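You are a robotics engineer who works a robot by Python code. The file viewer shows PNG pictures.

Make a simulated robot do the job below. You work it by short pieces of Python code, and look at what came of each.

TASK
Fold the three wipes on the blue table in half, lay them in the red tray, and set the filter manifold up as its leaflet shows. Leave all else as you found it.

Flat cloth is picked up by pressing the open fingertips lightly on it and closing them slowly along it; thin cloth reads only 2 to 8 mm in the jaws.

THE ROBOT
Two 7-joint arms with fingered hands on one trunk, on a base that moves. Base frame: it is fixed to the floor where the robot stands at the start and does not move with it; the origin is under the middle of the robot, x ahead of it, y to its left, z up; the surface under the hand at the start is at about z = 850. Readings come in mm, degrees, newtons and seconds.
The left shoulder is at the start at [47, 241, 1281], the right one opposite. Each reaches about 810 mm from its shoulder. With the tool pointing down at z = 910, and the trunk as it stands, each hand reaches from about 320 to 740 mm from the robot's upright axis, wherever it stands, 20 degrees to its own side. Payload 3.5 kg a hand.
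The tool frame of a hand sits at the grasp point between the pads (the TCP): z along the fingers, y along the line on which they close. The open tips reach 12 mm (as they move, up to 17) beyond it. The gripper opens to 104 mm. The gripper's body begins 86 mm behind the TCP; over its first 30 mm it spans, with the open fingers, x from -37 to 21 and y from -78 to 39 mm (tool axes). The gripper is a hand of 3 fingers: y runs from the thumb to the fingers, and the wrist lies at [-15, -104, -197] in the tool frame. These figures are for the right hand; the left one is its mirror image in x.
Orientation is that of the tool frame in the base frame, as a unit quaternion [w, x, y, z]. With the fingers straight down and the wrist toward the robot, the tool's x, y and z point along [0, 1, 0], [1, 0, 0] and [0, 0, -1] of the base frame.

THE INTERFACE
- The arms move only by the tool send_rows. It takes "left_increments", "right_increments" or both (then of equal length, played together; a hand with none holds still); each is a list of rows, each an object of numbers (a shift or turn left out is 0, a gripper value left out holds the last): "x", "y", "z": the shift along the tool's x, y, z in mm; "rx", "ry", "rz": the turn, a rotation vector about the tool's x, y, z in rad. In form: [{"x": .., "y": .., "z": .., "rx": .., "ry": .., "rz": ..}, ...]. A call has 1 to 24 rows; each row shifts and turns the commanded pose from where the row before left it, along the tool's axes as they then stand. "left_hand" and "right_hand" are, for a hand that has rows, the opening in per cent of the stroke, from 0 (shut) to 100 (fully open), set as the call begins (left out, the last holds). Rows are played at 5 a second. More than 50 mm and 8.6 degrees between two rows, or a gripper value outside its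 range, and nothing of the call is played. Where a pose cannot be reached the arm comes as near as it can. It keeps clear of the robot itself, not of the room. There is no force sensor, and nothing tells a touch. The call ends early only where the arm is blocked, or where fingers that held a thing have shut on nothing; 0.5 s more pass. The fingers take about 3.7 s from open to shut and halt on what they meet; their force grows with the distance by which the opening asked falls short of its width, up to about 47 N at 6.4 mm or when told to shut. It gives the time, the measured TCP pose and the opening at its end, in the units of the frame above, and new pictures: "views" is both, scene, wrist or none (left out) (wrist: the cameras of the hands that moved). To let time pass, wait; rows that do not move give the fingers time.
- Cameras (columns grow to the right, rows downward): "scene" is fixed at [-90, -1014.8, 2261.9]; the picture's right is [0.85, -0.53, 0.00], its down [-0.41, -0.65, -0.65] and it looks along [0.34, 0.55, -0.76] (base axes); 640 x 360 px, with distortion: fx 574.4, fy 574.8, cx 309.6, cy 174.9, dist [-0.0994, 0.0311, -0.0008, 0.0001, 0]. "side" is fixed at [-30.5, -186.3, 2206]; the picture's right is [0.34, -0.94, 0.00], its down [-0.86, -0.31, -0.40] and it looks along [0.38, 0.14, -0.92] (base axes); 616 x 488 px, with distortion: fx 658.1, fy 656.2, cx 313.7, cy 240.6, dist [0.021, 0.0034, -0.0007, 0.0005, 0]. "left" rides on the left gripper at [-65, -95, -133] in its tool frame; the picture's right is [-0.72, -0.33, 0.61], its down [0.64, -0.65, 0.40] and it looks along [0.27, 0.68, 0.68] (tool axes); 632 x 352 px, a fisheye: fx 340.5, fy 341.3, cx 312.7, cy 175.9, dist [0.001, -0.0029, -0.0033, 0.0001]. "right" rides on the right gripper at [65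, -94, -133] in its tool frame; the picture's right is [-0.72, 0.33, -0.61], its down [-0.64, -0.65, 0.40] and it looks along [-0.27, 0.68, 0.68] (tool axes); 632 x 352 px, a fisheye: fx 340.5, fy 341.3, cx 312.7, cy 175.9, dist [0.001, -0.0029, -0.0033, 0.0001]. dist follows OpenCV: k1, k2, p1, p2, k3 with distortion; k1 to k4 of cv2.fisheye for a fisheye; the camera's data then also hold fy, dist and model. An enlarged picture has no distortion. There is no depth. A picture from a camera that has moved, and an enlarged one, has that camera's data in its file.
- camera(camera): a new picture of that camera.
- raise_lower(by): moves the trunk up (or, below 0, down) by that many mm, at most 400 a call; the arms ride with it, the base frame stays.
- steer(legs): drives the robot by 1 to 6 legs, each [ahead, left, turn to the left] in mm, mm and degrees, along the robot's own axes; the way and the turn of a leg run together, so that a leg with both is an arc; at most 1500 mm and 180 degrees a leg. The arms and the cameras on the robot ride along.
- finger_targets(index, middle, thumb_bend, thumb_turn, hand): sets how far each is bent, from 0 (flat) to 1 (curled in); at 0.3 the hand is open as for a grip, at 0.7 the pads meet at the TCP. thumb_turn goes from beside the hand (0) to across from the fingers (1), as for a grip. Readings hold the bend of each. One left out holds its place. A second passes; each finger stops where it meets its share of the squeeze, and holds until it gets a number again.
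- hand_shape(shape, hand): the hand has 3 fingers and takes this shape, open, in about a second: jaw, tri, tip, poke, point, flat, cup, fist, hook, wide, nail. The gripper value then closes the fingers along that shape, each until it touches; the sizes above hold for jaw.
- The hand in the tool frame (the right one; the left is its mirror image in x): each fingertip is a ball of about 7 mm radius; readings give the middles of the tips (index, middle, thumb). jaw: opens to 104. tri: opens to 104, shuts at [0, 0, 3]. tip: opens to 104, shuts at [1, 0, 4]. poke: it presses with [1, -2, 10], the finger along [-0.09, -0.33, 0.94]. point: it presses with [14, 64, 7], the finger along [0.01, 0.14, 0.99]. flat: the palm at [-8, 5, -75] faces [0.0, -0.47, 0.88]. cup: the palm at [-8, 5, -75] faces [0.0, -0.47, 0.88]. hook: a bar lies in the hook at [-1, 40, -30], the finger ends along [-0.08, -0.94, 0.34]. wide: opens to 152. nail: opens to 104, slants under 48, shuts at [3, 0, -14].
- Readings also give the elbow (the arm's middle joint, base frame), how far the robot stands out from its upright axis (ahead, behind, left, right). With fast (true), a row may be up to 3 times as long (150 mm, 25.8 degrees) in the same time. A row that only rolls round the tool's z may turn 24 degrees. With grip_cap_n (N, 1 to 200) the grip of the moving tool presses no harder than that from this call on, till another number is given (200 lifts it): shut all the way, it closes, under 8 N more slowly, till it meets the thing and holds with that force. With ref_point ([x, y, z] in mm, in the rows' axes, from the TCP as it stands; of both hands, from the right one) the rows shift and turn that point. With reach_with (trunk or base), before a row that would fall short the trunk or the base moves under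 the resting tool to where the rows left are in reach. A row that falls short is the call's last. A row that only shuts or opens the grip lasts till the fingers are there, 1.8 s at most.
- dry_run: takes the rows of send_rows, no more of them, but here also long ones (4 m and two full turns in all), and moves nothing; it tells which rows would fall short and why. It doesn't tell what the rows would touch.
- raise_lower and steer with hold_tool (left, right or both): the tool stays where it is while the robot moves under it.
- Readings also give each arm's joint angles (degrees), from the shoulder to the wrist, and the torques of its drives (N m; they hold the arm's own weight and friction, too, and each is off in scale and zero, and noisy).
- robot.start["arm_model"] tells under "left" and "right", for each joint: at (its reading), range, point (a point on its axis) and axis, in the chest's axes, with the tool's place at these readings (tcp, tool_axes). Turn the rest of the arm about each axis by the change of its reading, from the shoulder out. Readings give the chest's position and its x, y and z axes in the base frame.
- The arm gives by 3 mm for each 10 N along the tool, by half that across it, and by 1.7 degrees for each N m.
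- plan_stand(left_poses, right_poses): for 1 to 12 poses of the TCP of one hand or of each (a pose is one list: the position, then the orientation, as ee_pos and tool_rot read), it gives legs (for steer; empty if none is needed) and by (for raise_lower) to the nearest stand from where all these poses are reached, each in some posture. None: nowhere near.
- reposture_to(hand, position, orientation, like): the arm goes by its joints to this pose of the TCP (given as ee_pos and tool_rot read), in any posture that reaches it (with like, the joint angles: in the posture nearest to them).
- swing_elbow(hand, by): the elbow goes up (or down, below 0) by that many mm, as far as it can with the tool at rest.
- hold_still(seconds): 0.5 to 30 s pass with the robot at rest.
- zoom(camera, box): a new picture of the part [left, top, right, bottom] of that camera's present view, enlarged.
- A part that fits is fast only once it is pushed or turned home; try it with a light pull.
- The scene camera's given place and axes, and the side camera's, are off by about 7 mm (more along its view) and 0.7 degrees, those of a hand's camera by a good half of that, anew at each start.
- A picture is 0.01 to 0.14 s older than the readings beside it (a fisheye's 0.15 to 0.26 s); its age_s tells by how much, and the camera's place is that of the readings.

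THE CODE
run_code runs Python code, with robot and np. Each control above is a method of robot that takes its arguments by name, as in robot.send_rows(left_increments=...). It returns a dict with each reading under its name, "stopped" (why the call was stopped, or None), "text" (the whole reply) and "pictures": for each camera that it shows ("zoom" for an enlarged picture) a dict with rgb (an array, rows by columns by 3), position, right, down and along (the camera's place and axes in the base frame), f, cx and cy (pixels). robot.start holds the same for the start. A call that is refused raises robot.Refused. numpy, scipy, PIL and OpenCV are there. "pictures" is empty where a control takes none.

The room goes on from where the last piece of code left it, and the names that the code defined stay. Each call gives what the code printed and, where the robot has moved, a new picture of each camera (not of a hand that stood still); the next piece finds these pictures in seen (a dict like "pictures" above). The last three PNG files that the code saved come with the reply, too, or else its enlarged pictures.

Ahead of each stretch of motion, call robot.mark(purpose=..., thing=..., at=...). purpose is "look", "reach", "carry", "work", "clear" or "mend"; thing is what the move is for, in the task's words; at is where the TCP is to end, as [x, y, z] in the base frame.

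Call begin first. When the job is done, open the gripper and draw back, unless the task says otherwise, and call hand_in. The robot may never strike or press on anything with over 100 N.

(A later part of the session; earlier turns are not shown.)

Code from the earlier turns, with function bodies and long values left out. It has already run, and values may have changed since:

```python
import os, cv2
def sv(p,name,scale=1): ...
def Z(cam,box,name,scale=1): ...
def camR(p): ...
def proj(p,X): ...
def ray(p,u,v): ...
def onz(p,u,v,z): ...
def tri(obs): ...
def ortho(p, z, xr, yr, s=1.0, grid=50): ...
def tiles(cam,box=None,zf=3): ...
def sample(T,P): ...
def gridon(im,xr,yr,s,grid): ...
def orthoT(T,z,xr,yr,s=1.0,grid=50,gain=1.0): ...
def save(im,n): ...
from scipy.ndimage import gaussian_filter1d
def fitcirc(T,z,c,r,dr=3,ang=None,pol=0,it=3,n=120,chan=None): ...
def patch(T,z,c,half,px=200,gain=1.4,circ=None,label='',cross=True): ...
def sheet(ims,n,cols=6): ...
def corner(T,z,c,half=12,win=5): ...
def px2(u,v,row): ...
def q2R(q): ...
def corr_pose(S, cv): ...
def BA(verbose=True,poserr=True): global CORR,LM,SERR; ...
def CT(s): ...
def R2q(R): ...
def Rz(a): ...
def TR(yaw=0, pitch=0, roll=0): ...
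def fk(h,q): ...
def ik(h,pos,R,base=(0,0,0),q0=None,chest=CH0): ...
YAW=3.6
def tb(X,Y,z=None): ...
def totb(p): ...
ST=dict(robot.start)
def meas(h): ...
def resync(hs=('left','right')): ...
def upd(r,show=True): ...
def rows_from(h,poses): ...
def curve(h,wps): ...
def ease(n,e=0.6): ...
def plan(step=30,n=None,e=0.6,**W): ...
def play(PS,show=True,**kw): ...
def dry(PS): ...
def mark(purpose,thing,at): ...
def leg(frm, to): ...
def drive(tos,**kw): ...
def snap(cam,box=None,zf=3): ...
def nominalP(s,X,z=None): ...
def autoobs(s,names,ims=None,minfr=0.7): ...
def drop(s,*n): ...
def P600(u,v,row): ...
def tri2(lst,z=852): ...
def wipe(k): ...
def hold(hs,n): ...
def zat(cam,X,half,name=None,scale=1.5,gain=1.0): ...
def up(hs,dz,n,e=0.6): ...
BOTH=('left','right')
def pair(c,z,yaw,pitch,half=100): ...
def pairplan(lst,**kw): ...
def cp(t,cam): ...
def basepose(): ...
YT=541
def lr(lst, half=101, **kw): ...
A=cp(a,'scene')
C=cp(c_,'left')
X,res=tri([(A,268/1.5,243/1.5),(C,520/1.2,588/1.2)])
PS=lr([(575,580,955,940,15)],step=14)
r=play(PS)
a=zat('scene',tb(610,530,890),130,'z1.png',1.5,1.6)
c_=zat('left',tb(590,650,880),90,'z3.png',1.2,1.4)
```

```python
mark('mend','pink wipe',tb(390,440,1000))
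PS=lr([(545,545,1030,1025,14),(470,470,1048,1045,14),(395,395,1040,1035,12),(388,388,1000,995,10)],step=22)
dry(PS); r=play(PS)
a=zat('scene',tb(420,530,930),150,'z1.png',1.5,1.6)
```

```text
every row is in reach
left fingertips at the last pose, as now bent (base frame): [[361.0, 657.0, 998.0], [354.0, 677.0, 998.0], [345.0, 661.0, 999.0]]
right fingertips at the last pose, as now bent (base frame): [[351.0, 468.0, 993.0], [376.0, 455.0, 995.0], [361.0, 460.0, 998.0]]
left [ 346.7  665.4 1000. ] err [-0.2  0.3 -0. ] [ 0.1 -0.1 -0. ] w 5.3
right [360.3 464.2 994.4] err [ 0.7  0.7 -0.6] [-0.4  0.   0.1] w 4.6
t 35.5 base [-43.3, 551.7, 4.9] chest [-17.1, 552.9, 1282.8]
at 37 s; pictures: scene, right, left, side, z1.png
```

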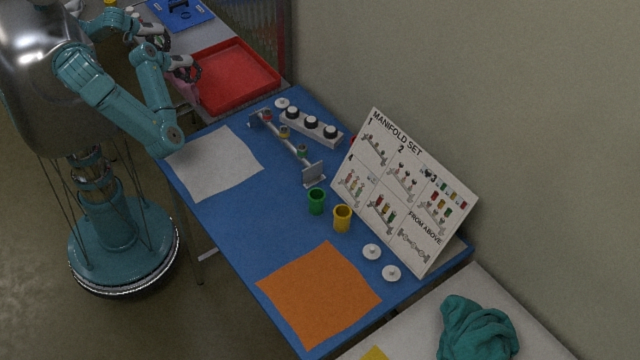

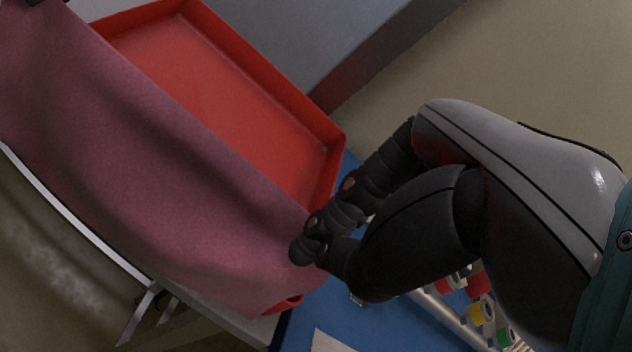

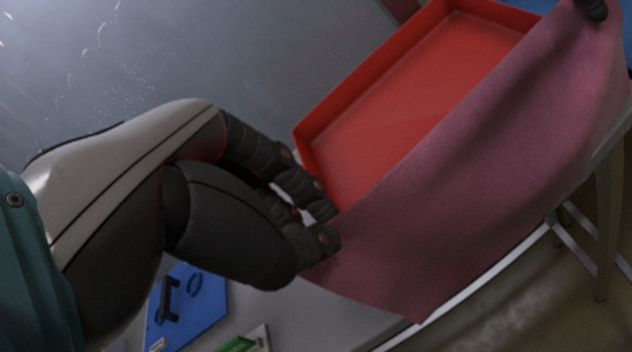

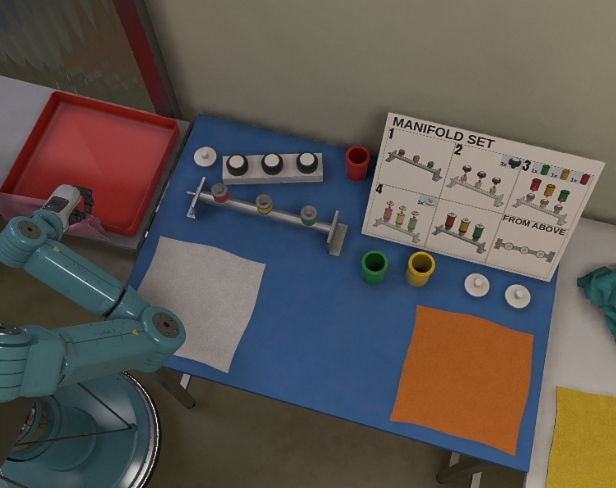

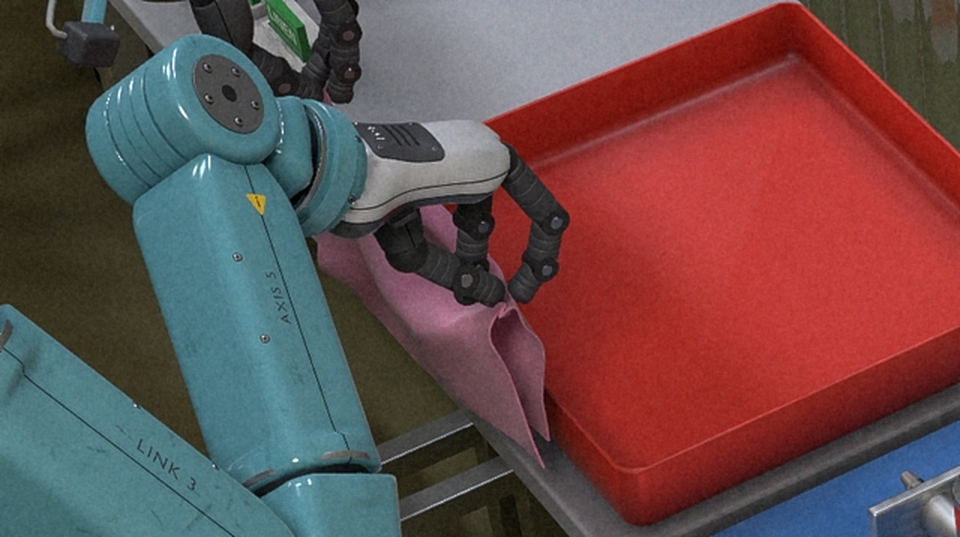

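```python
mark('carry','pink wipe',tb(662,440,871))
PS=lr([(390,390,975,968,9),(440,440,945,938,8),(520,520,920,916,7),(600,600,895,893,6),(662,662,872,872,5)],step=15)
dry(PS); r=play(PS)
for h in BOTH: print(r[h+'_joint angles'],r[h+'_elbow'])
a=zat('scene',tb(610,530,870),130,'z1.png',1.5,1.6); b=zat('side',tb(600,535,870),170,'z2.png',1.4,1.4)
```

```text
every row is in reach
left fingertips at the last pose, as now bent (base frame): [[634.0, 674.0, 869.0], [627.0, 693.0, 869.0], [619.0, 678.0, 872.0]]
right fingertips at the last pose, as now bent (base frame): [[624.0, 485.0, 872.0], [649.0, 472.0, 871.0], [635.0, 477.0, 875.0]]
left [620.3 682.  871.4] err [-0.1 -0.3 -0.6] [-0.3 -0.2 -0. ] w 5.3
right [633.1 481.2 871.8] err [ 0.   0.5 -0.2] [-0.1 -0.1 -0.1] w 4.6
t 41.6 base [-43.4, 551.7, 4.9] chest [-17.3, 552.9, 1282.9]
[59.3, -2.2, -49.7, 34.8, 13.0, -44.8, 39.4] [242.0, 782.0, 1125.0]
[55.9, 5.8, -49.1, 45.4, 13.9, -48.8, 39.8] [271.0, 326.0, 1109.0]
at 42 s; pictures: scene, right, left, side, z1.png, z2.png
```

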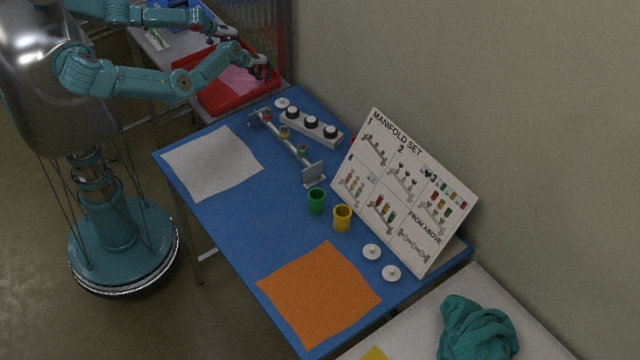

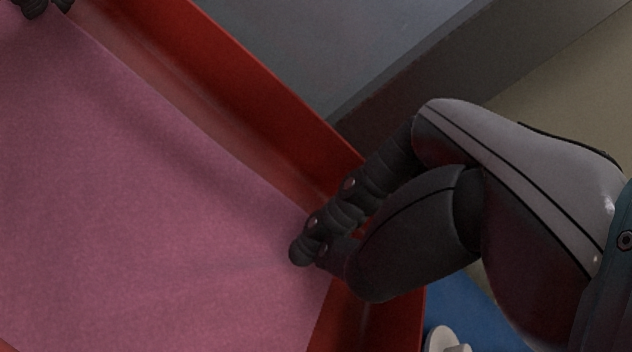

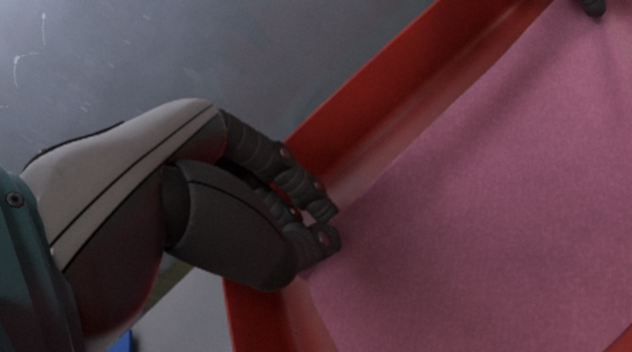

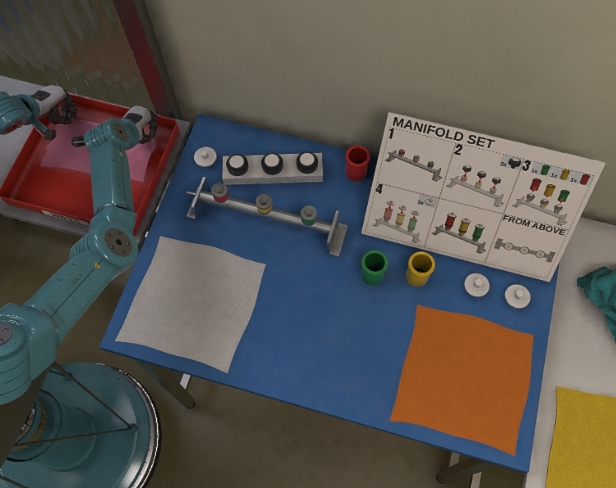

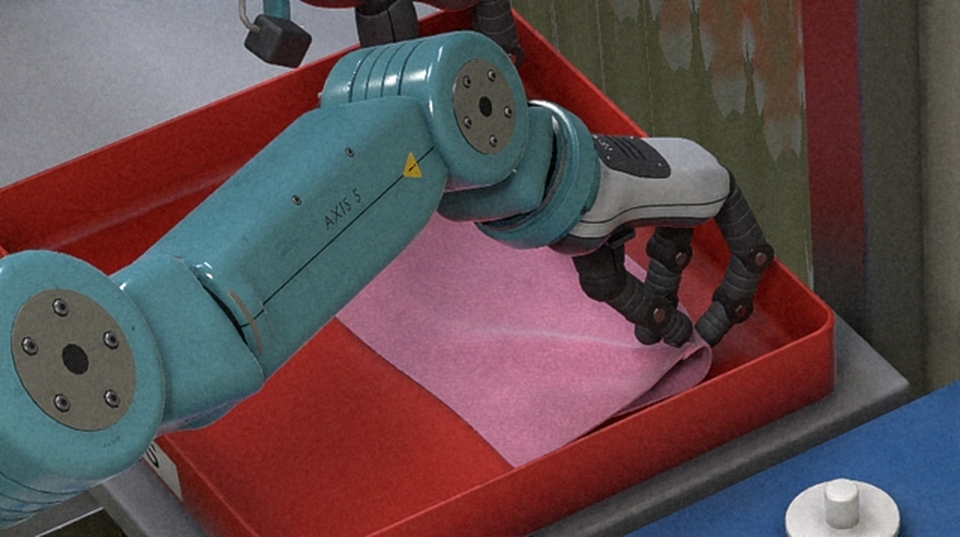

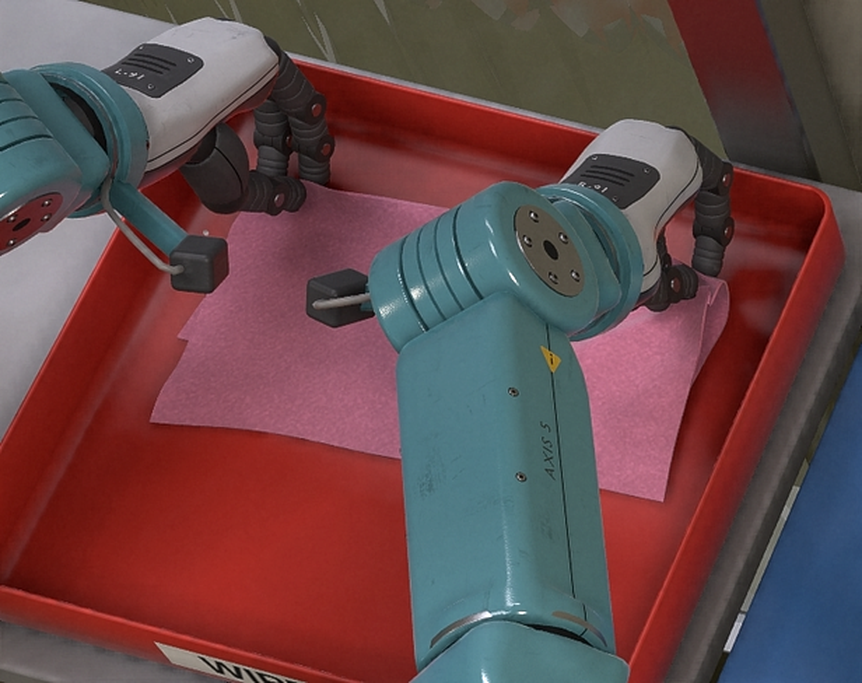

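```python
Bc=cp(b,'side')
for n,(u,v) in dict(topL=(150,422),botL=(177,337),topR=(664,500),creaseR=(727,282)).items(): print(n,np.round(totb(onz(Bc,u/1.4,v/1.4,855))))
mark('clear','pink wipe',tb(600,440,930))
r=play(up(BOTH,3,4),left_hand=35,right_hand=35)
PS=lr([(655,655,900,900,5),(590,590,935,935,5)],step=18); r=play(PS,left_hand=45,right_hand=45)
a=zat('scene',tb(610,530,870),130,'z1.png',1.5,1.6); b=zat('side',tb(600,535,870),170,'z2.png',1.4,1.4)
```

```text
topL [534. 656.]
botL [580. 664.]
topR [562. 407.]
creaseR [681. 423.]
left [620.7 682.2 874.8] err [ 0.3 -0.1 -0.2] [ 0.   0.1 -0. ] w 37.6
right [634.3 480.6 873.9] err [ 1.2 -0.1 -1.1] [ 0.  -0.2 -0. ] w 35.3
t 43.8 base [-43.3, 551.7, 4.9] chest [-17.2, 552.8, 1283.5]
left [548.7 678.2 934.6] err [ 0.2  0.4 -0.4] [ 0. -0. -0.] w 45.5
right [561.5 476.3 934.4] err [ 0.3  0.1 -0.6] [ 0.  -0.2 -0. ] w 44.2
t 45.5 base [-43.3, 551.7, 4.9] chest [-16.9, 553.0, 1282.7]
at 46 s; pictures: scene, right, left, side, z1.png, z2.png
```

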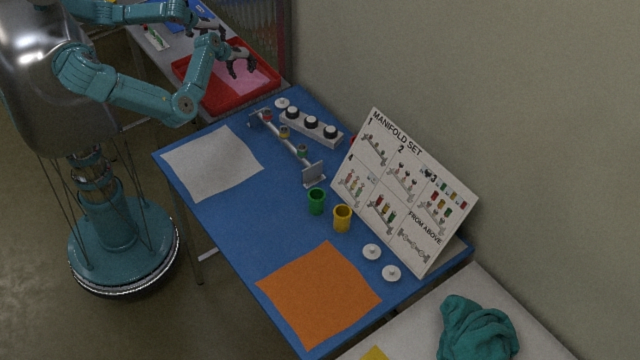

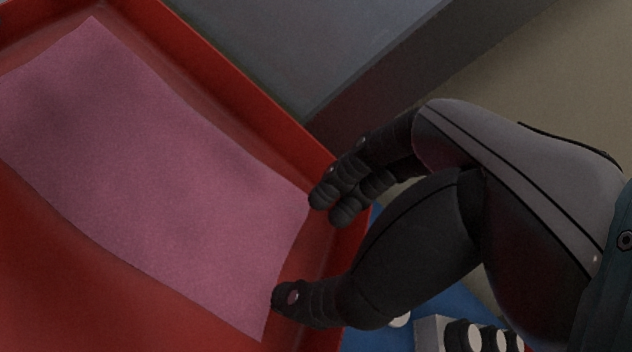

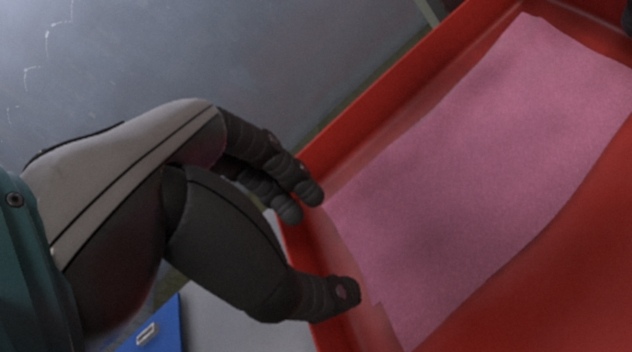

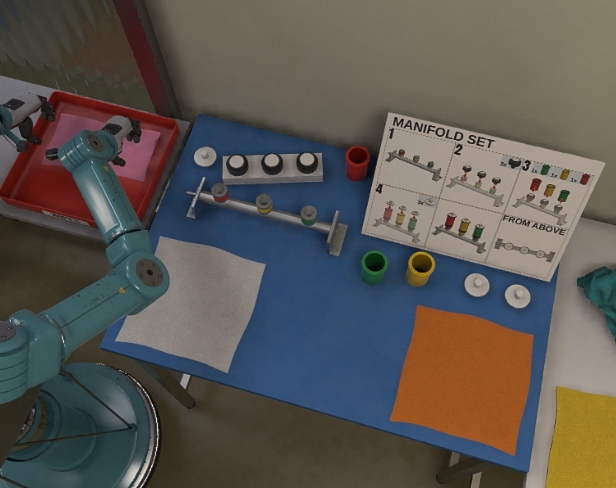

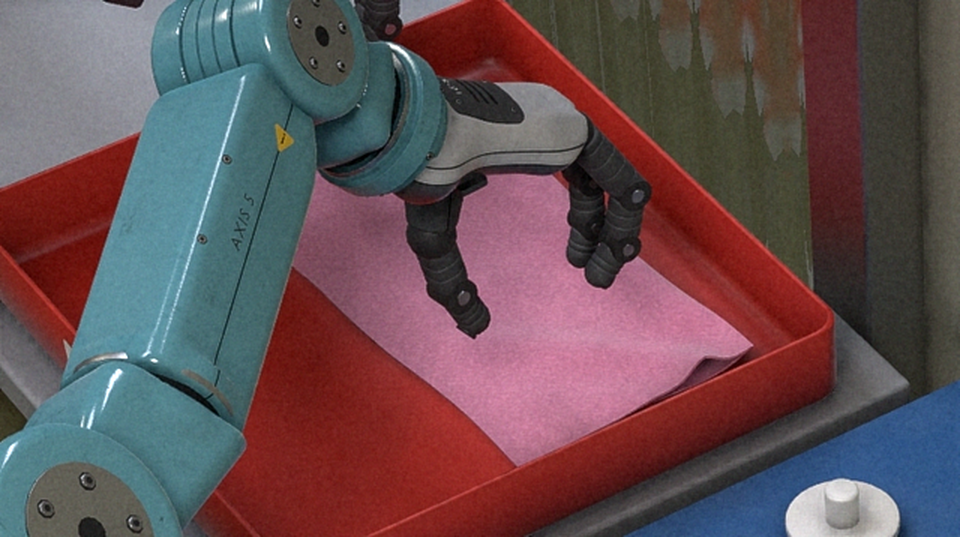

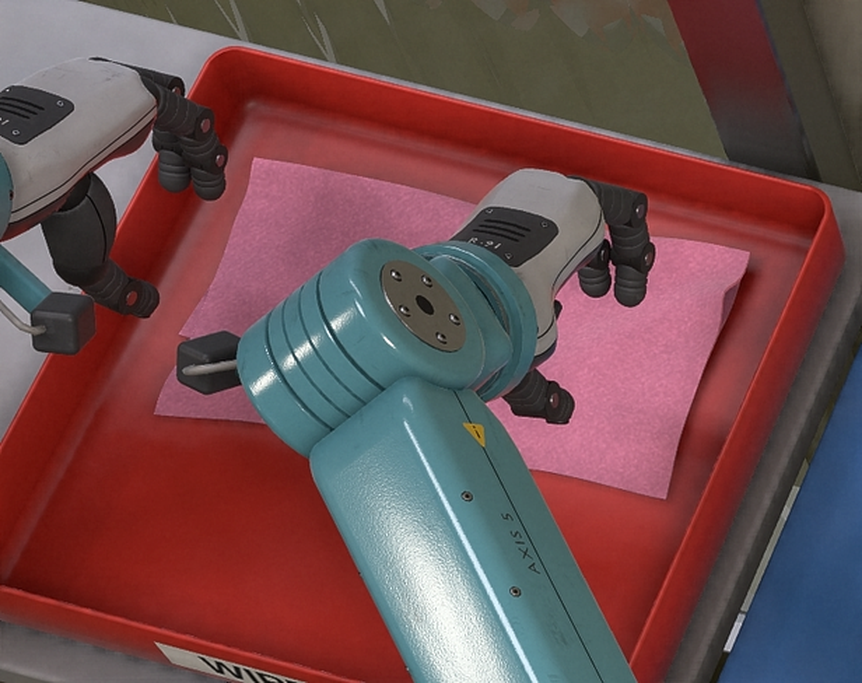

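```python
def orthoB(T,z,Xr,Yr,s=1.0,grid=50,gain=1.0):
    xs=Xr[1]-np.arange(int((Xr[1]-Xr[0])*s))/s; ys=Yr[1]-np.arange(int((Yr[1]-Yr[0])*s))/s
    Y,X=np.meshgrid(ys,xs); P=np.stack([X,Y,np.full(X.shape,z)],-1)@Rz(YAW).T
    im=np.ascontiguousarray(np.clip(sample(T,P)*gain,0,255).astype(np.uint8))
    return gridon(im,Xr,Yr,s,grid) if grid else im
sR=snap('right',box=[0,0,400,352]); sL=snap('left',box=[250,0,632,352])
save(np.vstack([orthoB(CT(s),855,(500,730),(380,700),2.6,gain=1.5,grid=20) for s in (sR,sL)]),'o1.png')
# edge polygon of the flat grey wipe, to see how finely it bends
im=orthoT(CT('left2'),851,(160,450),(325,360),6,grid=0).astype(float)
d=im[...,0]-im[...,2]*0.6; g=gaussian_filter1d(d,2,axis=1,order=1); j=g.argmax(1)
jj=np.array([ (np.arange(max(0,k-4),k+5)*np.clip(g[i,max(0,k-4):k+5],0,None)).sum()/np.clip(g[i,max(0,k-4):k+5],1e-6,None).sum() if 4<k<g.shape[1]-5 else np.nan for i,k in enumerate(j)])
sl=gaussian_filter1d(np.nan_to_num(jj),8,order=1)
cv=np.full((300,len(sl)//2,3),255,np.uint8)
for i in range(len(sl)//2): cv2.circle(cv,(i,int(np.clip(150-sl[2*i]*500,0,299))),1,(0,0,0),-1)
for k in range(0,290,10): cv2.line(cv,(k*3,290),(k*3,299),(255,0,0))
save(cv,'o2.png')
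zat('scene',tb(640,415,860),50,'z1.png',1.5,1.6);
```

```text
at 46 s; pictures: o1.png, o2.png, z1.png
```

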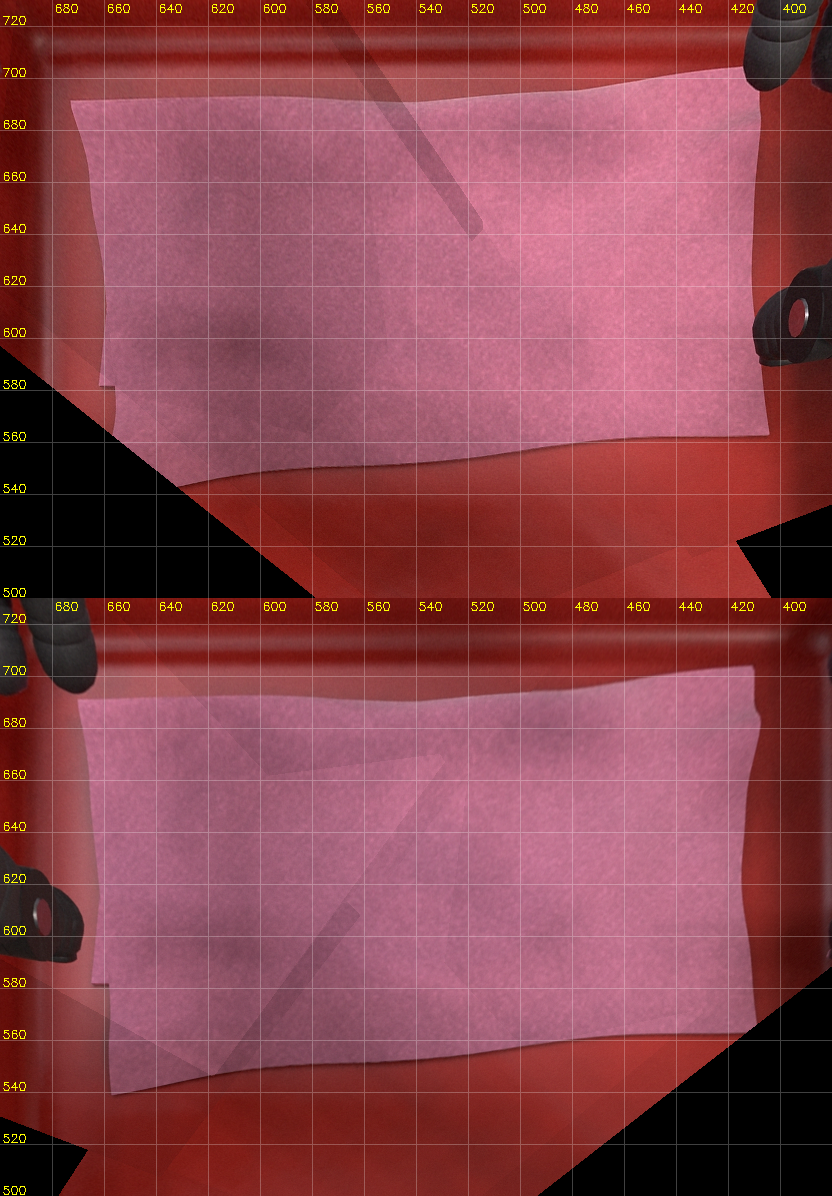

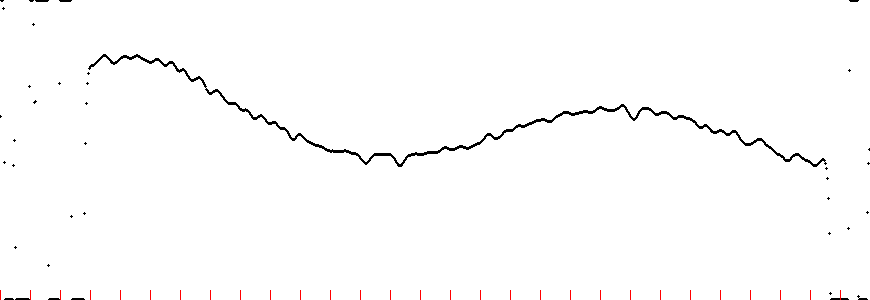

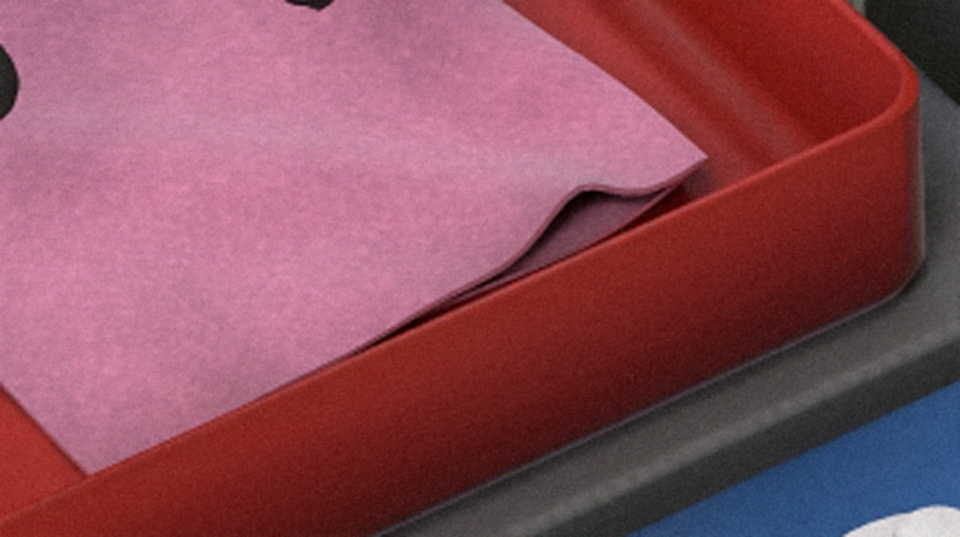

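```python
Rm=TR(YAW+3.5,0.5)
mark('mend','pink wipe',tb(586,430,866))
PS=plan(step=14,left=[(tb(570,635,890),Rm),(tb(568.5,635,872),Rm)],right=[(tb(587,430,890),Rm),(tb(586,430,872),Rm)])
r=play(PS,left_hand=29,right_hand=30)
for h in BOTH: print(r[h+'_fingertips'])
def tipsW(h): p,R=meas(h); return [p+R@np.array(t) for t in ST[h+'_fingertips']]
def overlay(z,cam,pts,name,scale=1.2,gain=1.6):
    zc=cp(z,cam); im=np.ascontiguousarray(cv2.resize(np.clip(z['rgb']*gain,0,255).astype(np.uint8),None,fx=scale,fy=scale,interpolation=cv2.INTER_CUBIC))
    for q in proj(zc,pts): cv2.drawMarker(im,(int(round((q[0]+.5)*scale-.5)),int(round((q[1]+.5)*scale-.5))),(0,255,0),cv2.MARKER_CROSS,12,1)
    save(im,name)
for h,n in(('left','z1.png'),('right','z2.png')):
    t=tipsW(h); z=zat(h,meas(h)[0]-[0,0,10],50); overlay(z,h,t+[np.r_[q[:2],855] for q in t],n); print([np.round(totb(q),1) for q in t])
```

```text
left [527.2 669.5 872.1] err [-0.3  0.1  0.1] [ 0.1  0.  -0.3] w 28.4
right [557.9 466.3 870.9] err [ 0.1  0.4 -1.1] [-0.2  0.   0. ] w 31.4
t 47.0 base [-43.3, 551.7, 4.9] chest [-17.2, 553.0, 1282.8]
[[-5.5, 22.4, 5.1], [11.4, 22.4, 3.9], [0.0, -23.3, 1.9]]
[[5.6, 22.5, 4.0], [-11.0, 21.9, 4.2], [-0.3, -24.0, 2.4]]
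[array([590.9, 630.9]), array([590. , 647.7]), array([545. , 633.8])]
[array([608.2, 437.3]), array([608.6, 420.7]), array([562.2, 428.6])]
at 47 s; pictures: scene, right, left, side, z1.png, z2.png
```

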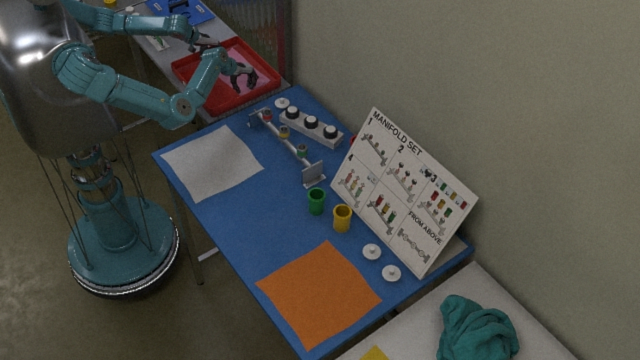

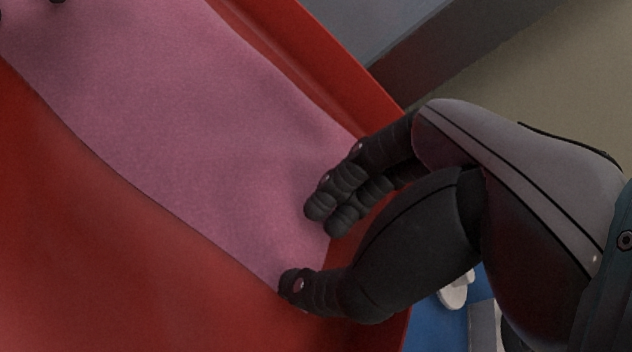

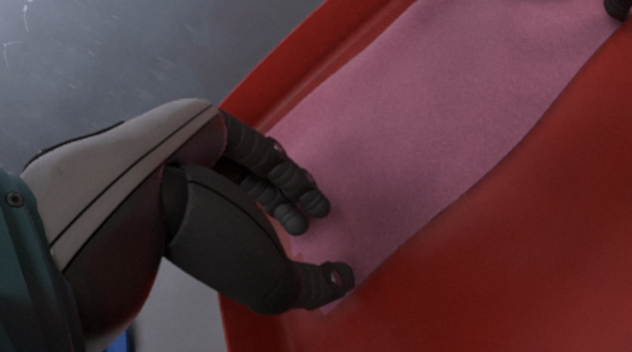

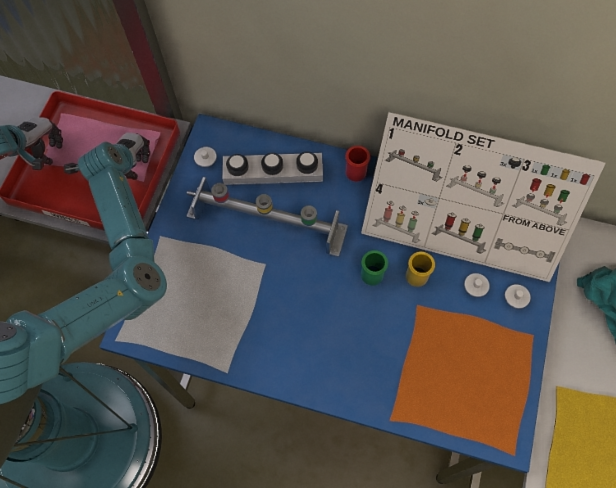

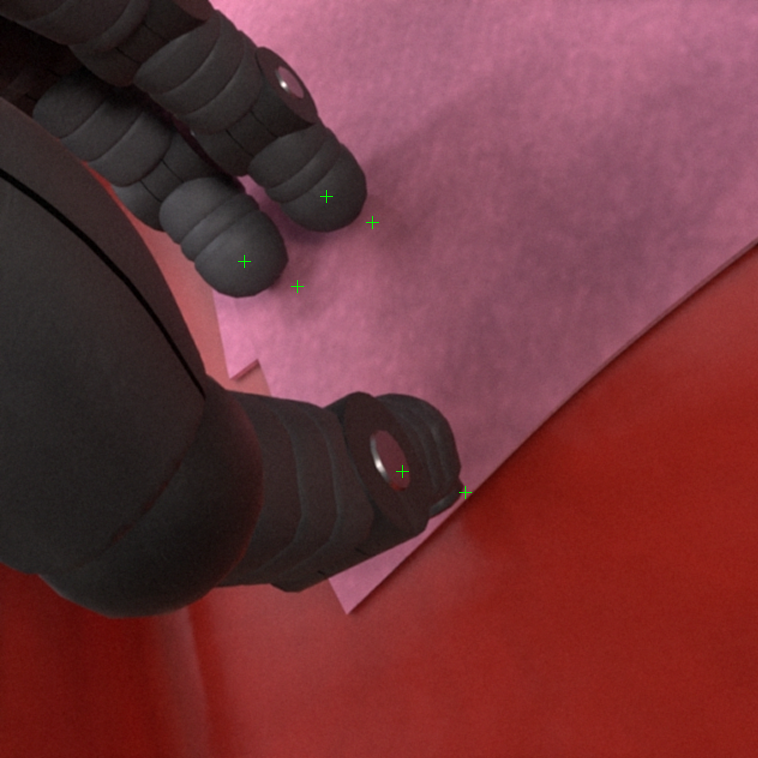

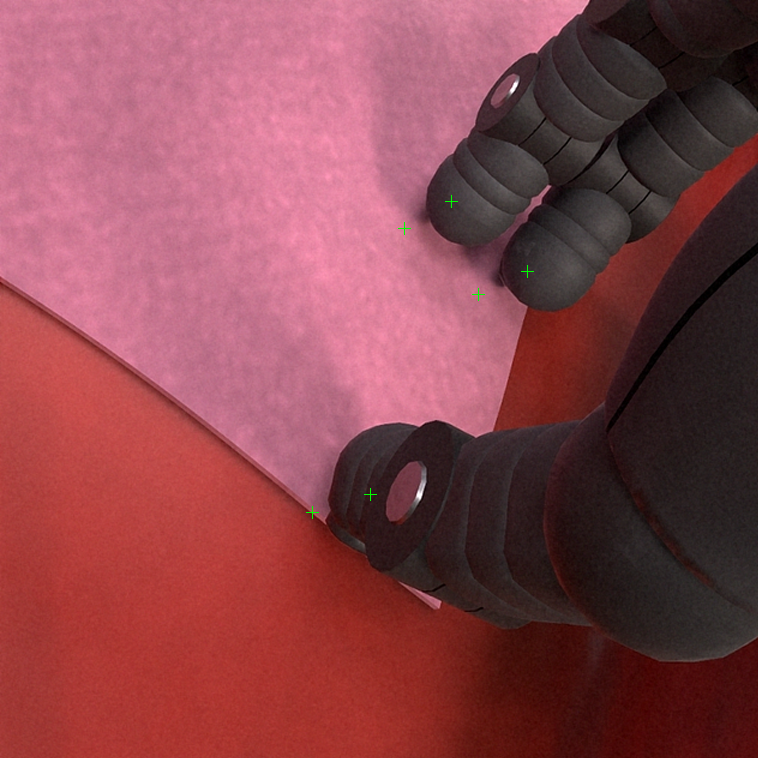

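```python
TIPOBS=[]
for h,pts in(('left',[(322,187),(240,253)]),('right',[(472,200),(549,265)])):
    z=zat(h,meas(h)[0]-[0,0,10],50); TIPOBS.append((h,z,meas(h),[(u/1.2,v/1.2) for u,v in pts],ST[h+'_fingertips']))
Rm=TR(YAW+3.5,3.3)
PS=plan(n=3,left=[(tb(569,635,864.5),Rm)],right=[(tb(587,430,864.5),Rm)])
r=play(PS)
for h in BOTH: print(r[h+'_fingertips'])
```

```text
left [527.9 669.2 868.1] err [-0.1 -0.3  3.6] [-0.2  0.  -0.2] w 30.7
right [559.1 467.  867.4] err [0.3 1.  2.9] [-0.3  0.3  0.2] w 31.7
t 48.6 base [-43.3, 551.7, 4.9] chest [-18.2, 552.9, 1282.8]
[[-5.5, 22.0, 4.1], [11.4, 22.4, 3.9], [0.0, -23.3, 1.9]]
[[5.6, 22.5, 4.0], [-11.0, 21.9, 4.2], [-0.3, -24.0, 2.4]]
at 49 s; pictures: scene, right, left, side, 269_zoom.png, 271_zoom.png
```

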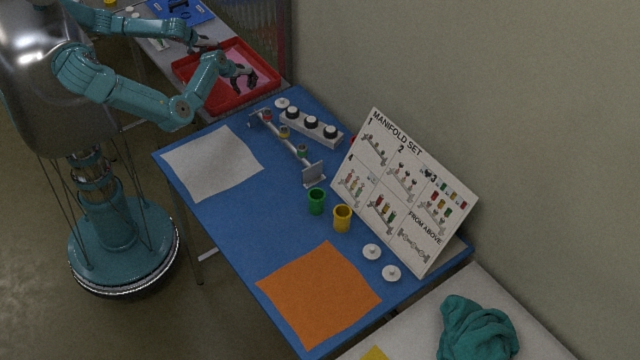

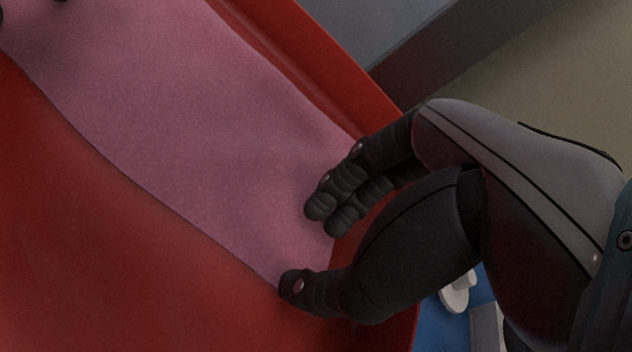

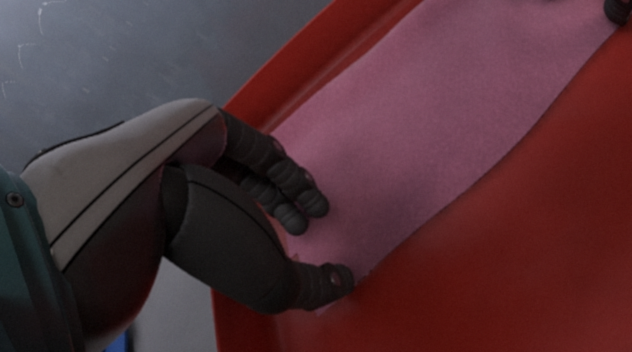

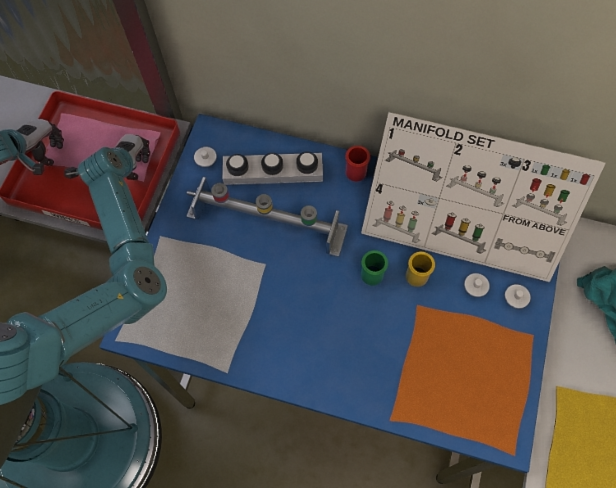

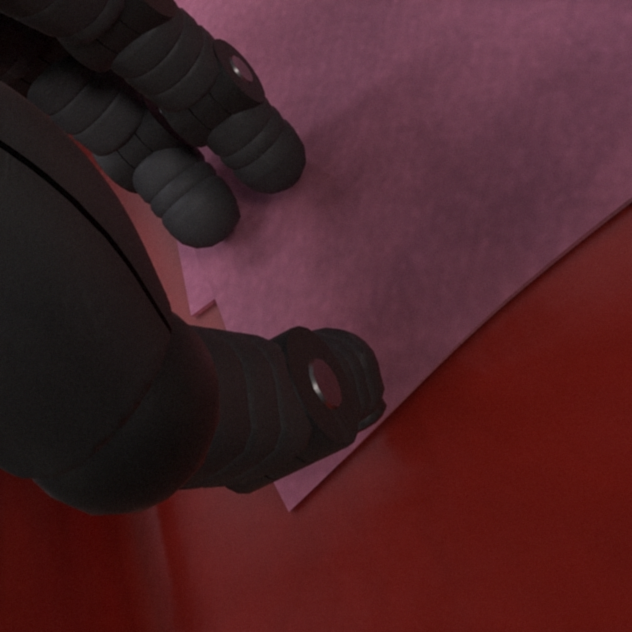

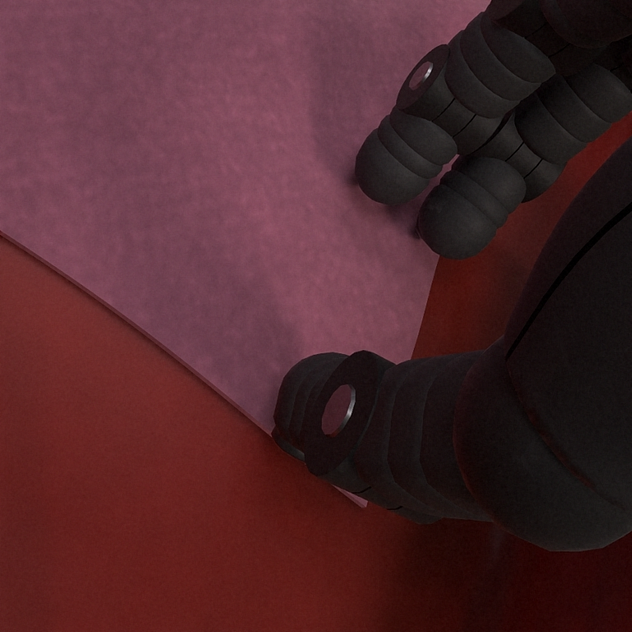

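```python
PS=up(BOTH,1.0,1); PS={h:PS[h]*7 for h in BOTH}
r=play(PS,left_hand=0,right_hand=0,grip_cap_n=25)
for h in BOTH: print(r[h+'_fingertips'])
zat('left',meas('left')[0],55,'z1.png',1.2,1.7); zat('right',meas('right')[0],55,'z2.png',1.2,1.7); zat('side',tb(600,535,870),170,'z3.png',1.4,1.4);
```

```text
left [529.1 668.  868.7] err [ 1.1 -1.5  3.2] [-0.2 -0.3 -0.2] w 0.0
right [559.1 467.  866.7] err [0.3 1.  1.2] [ 0.  -0.   0.1] w 0.0
t 50.5 base [-43.4, 551.7, 4.9] chest [-17.6, 553.0, 1282.7]
[[-7.5, 3.8, 5.0], [10.7, 3.3, 5.1], [0.7, -9.6, 3.6]]
[[6.7, 0.1, 3.1], [-11.1, -0.1, 2.7], [-0.7, -6.4, 2.2]]
at 51 s; pictures: scene, right, left, side, z1.png, z2.png, z3.png
```

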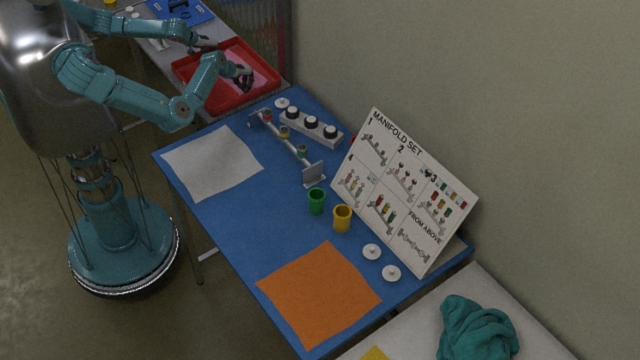

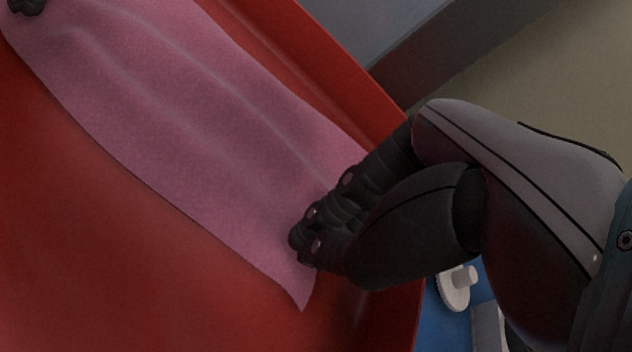

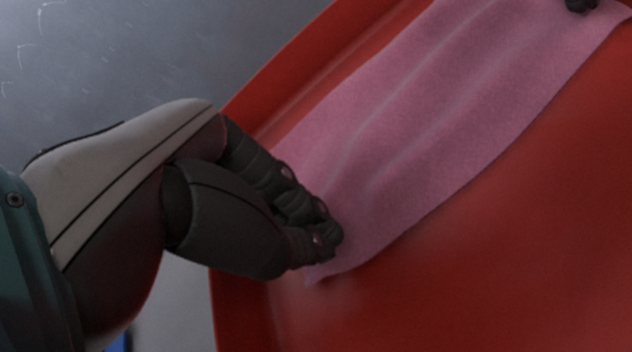

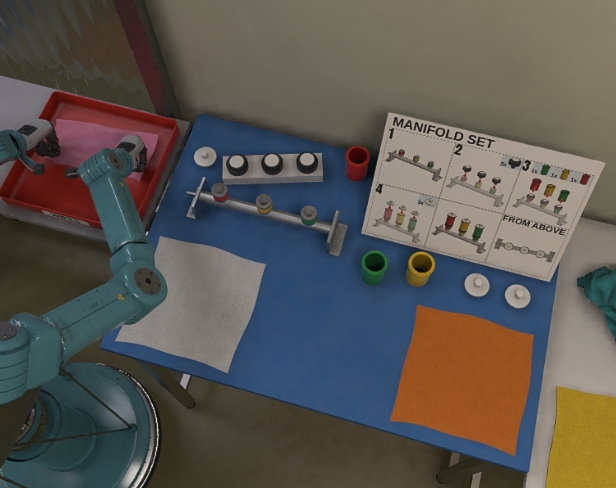

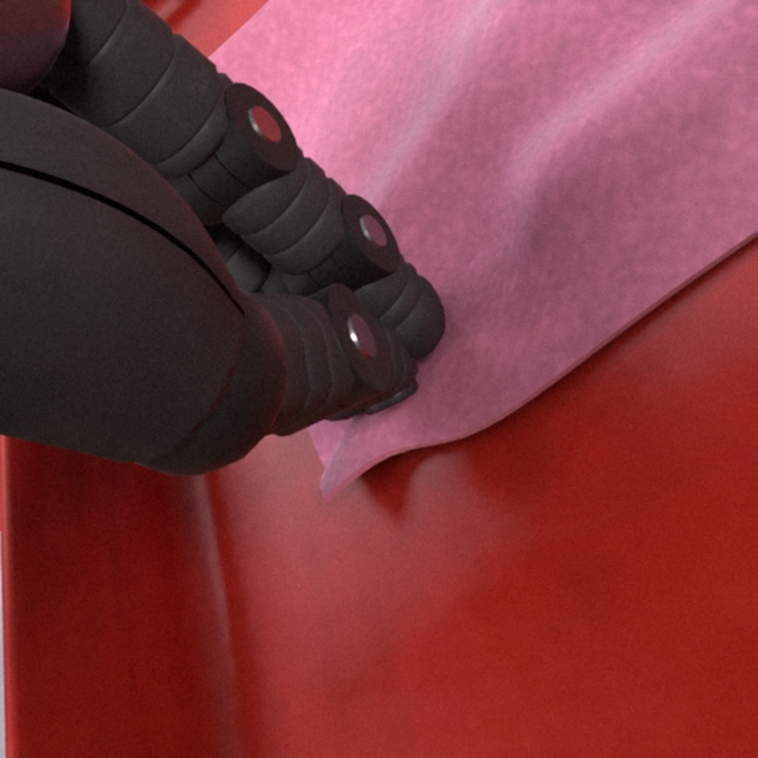

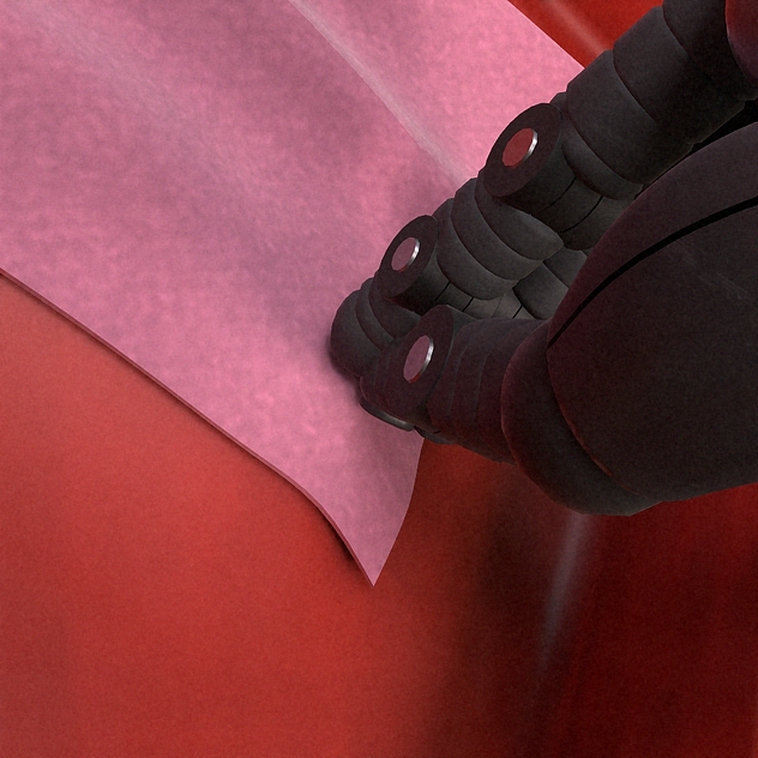

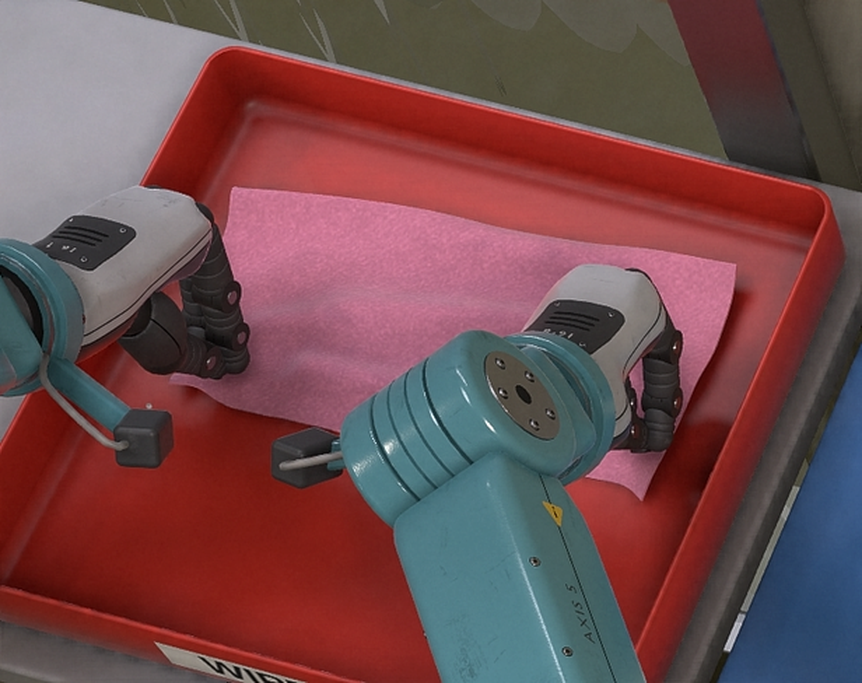

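```python
PS=up(BOTH,20,4); r=play(PS,left_hand=0,right_hand=0,show=False)
Rm=TR(YAW+3.5,2)
PS=plan(n=7,left=[(tb(575,635,890),Rm)],right=[(tb(595,432,890),Rm)])
r=play(PS,left_hand=56,right_hand=56)
sR=snap('right',box=[0,0,400,352]); sL=snap('left',box=[250,0,632,352]); sS=snap('side',box=[20,90,180,220],zf=5)
save(np.hstack([np.vstack([orthoB(CT(s),857,(500,730),(380,700),2.1,gain=1.5,grid=20) for s in ss]) for ss in((sR,sL),(sS,sS))]),'o1.png')
zat('scene',tb(610,450,860),90,'z1.png',1.5,1.6);
```

```text
left [533.9 670.2 889.7] err [-0.1  0.3 -0.3] [ 0.1 -0.  -0.1] w 57.4
right [566.9 469.4 889.4] err [ 0.2  0.9 -0.6] [ 0.2 -0.1 -0. ] w 58.4
t 54.8 base [-43.4, 551.7, 4.9] chest [-17.2, 553.0, 1282.7]
at 55 s; pictures: scene, right, left, side, o1.png, z1.png
```

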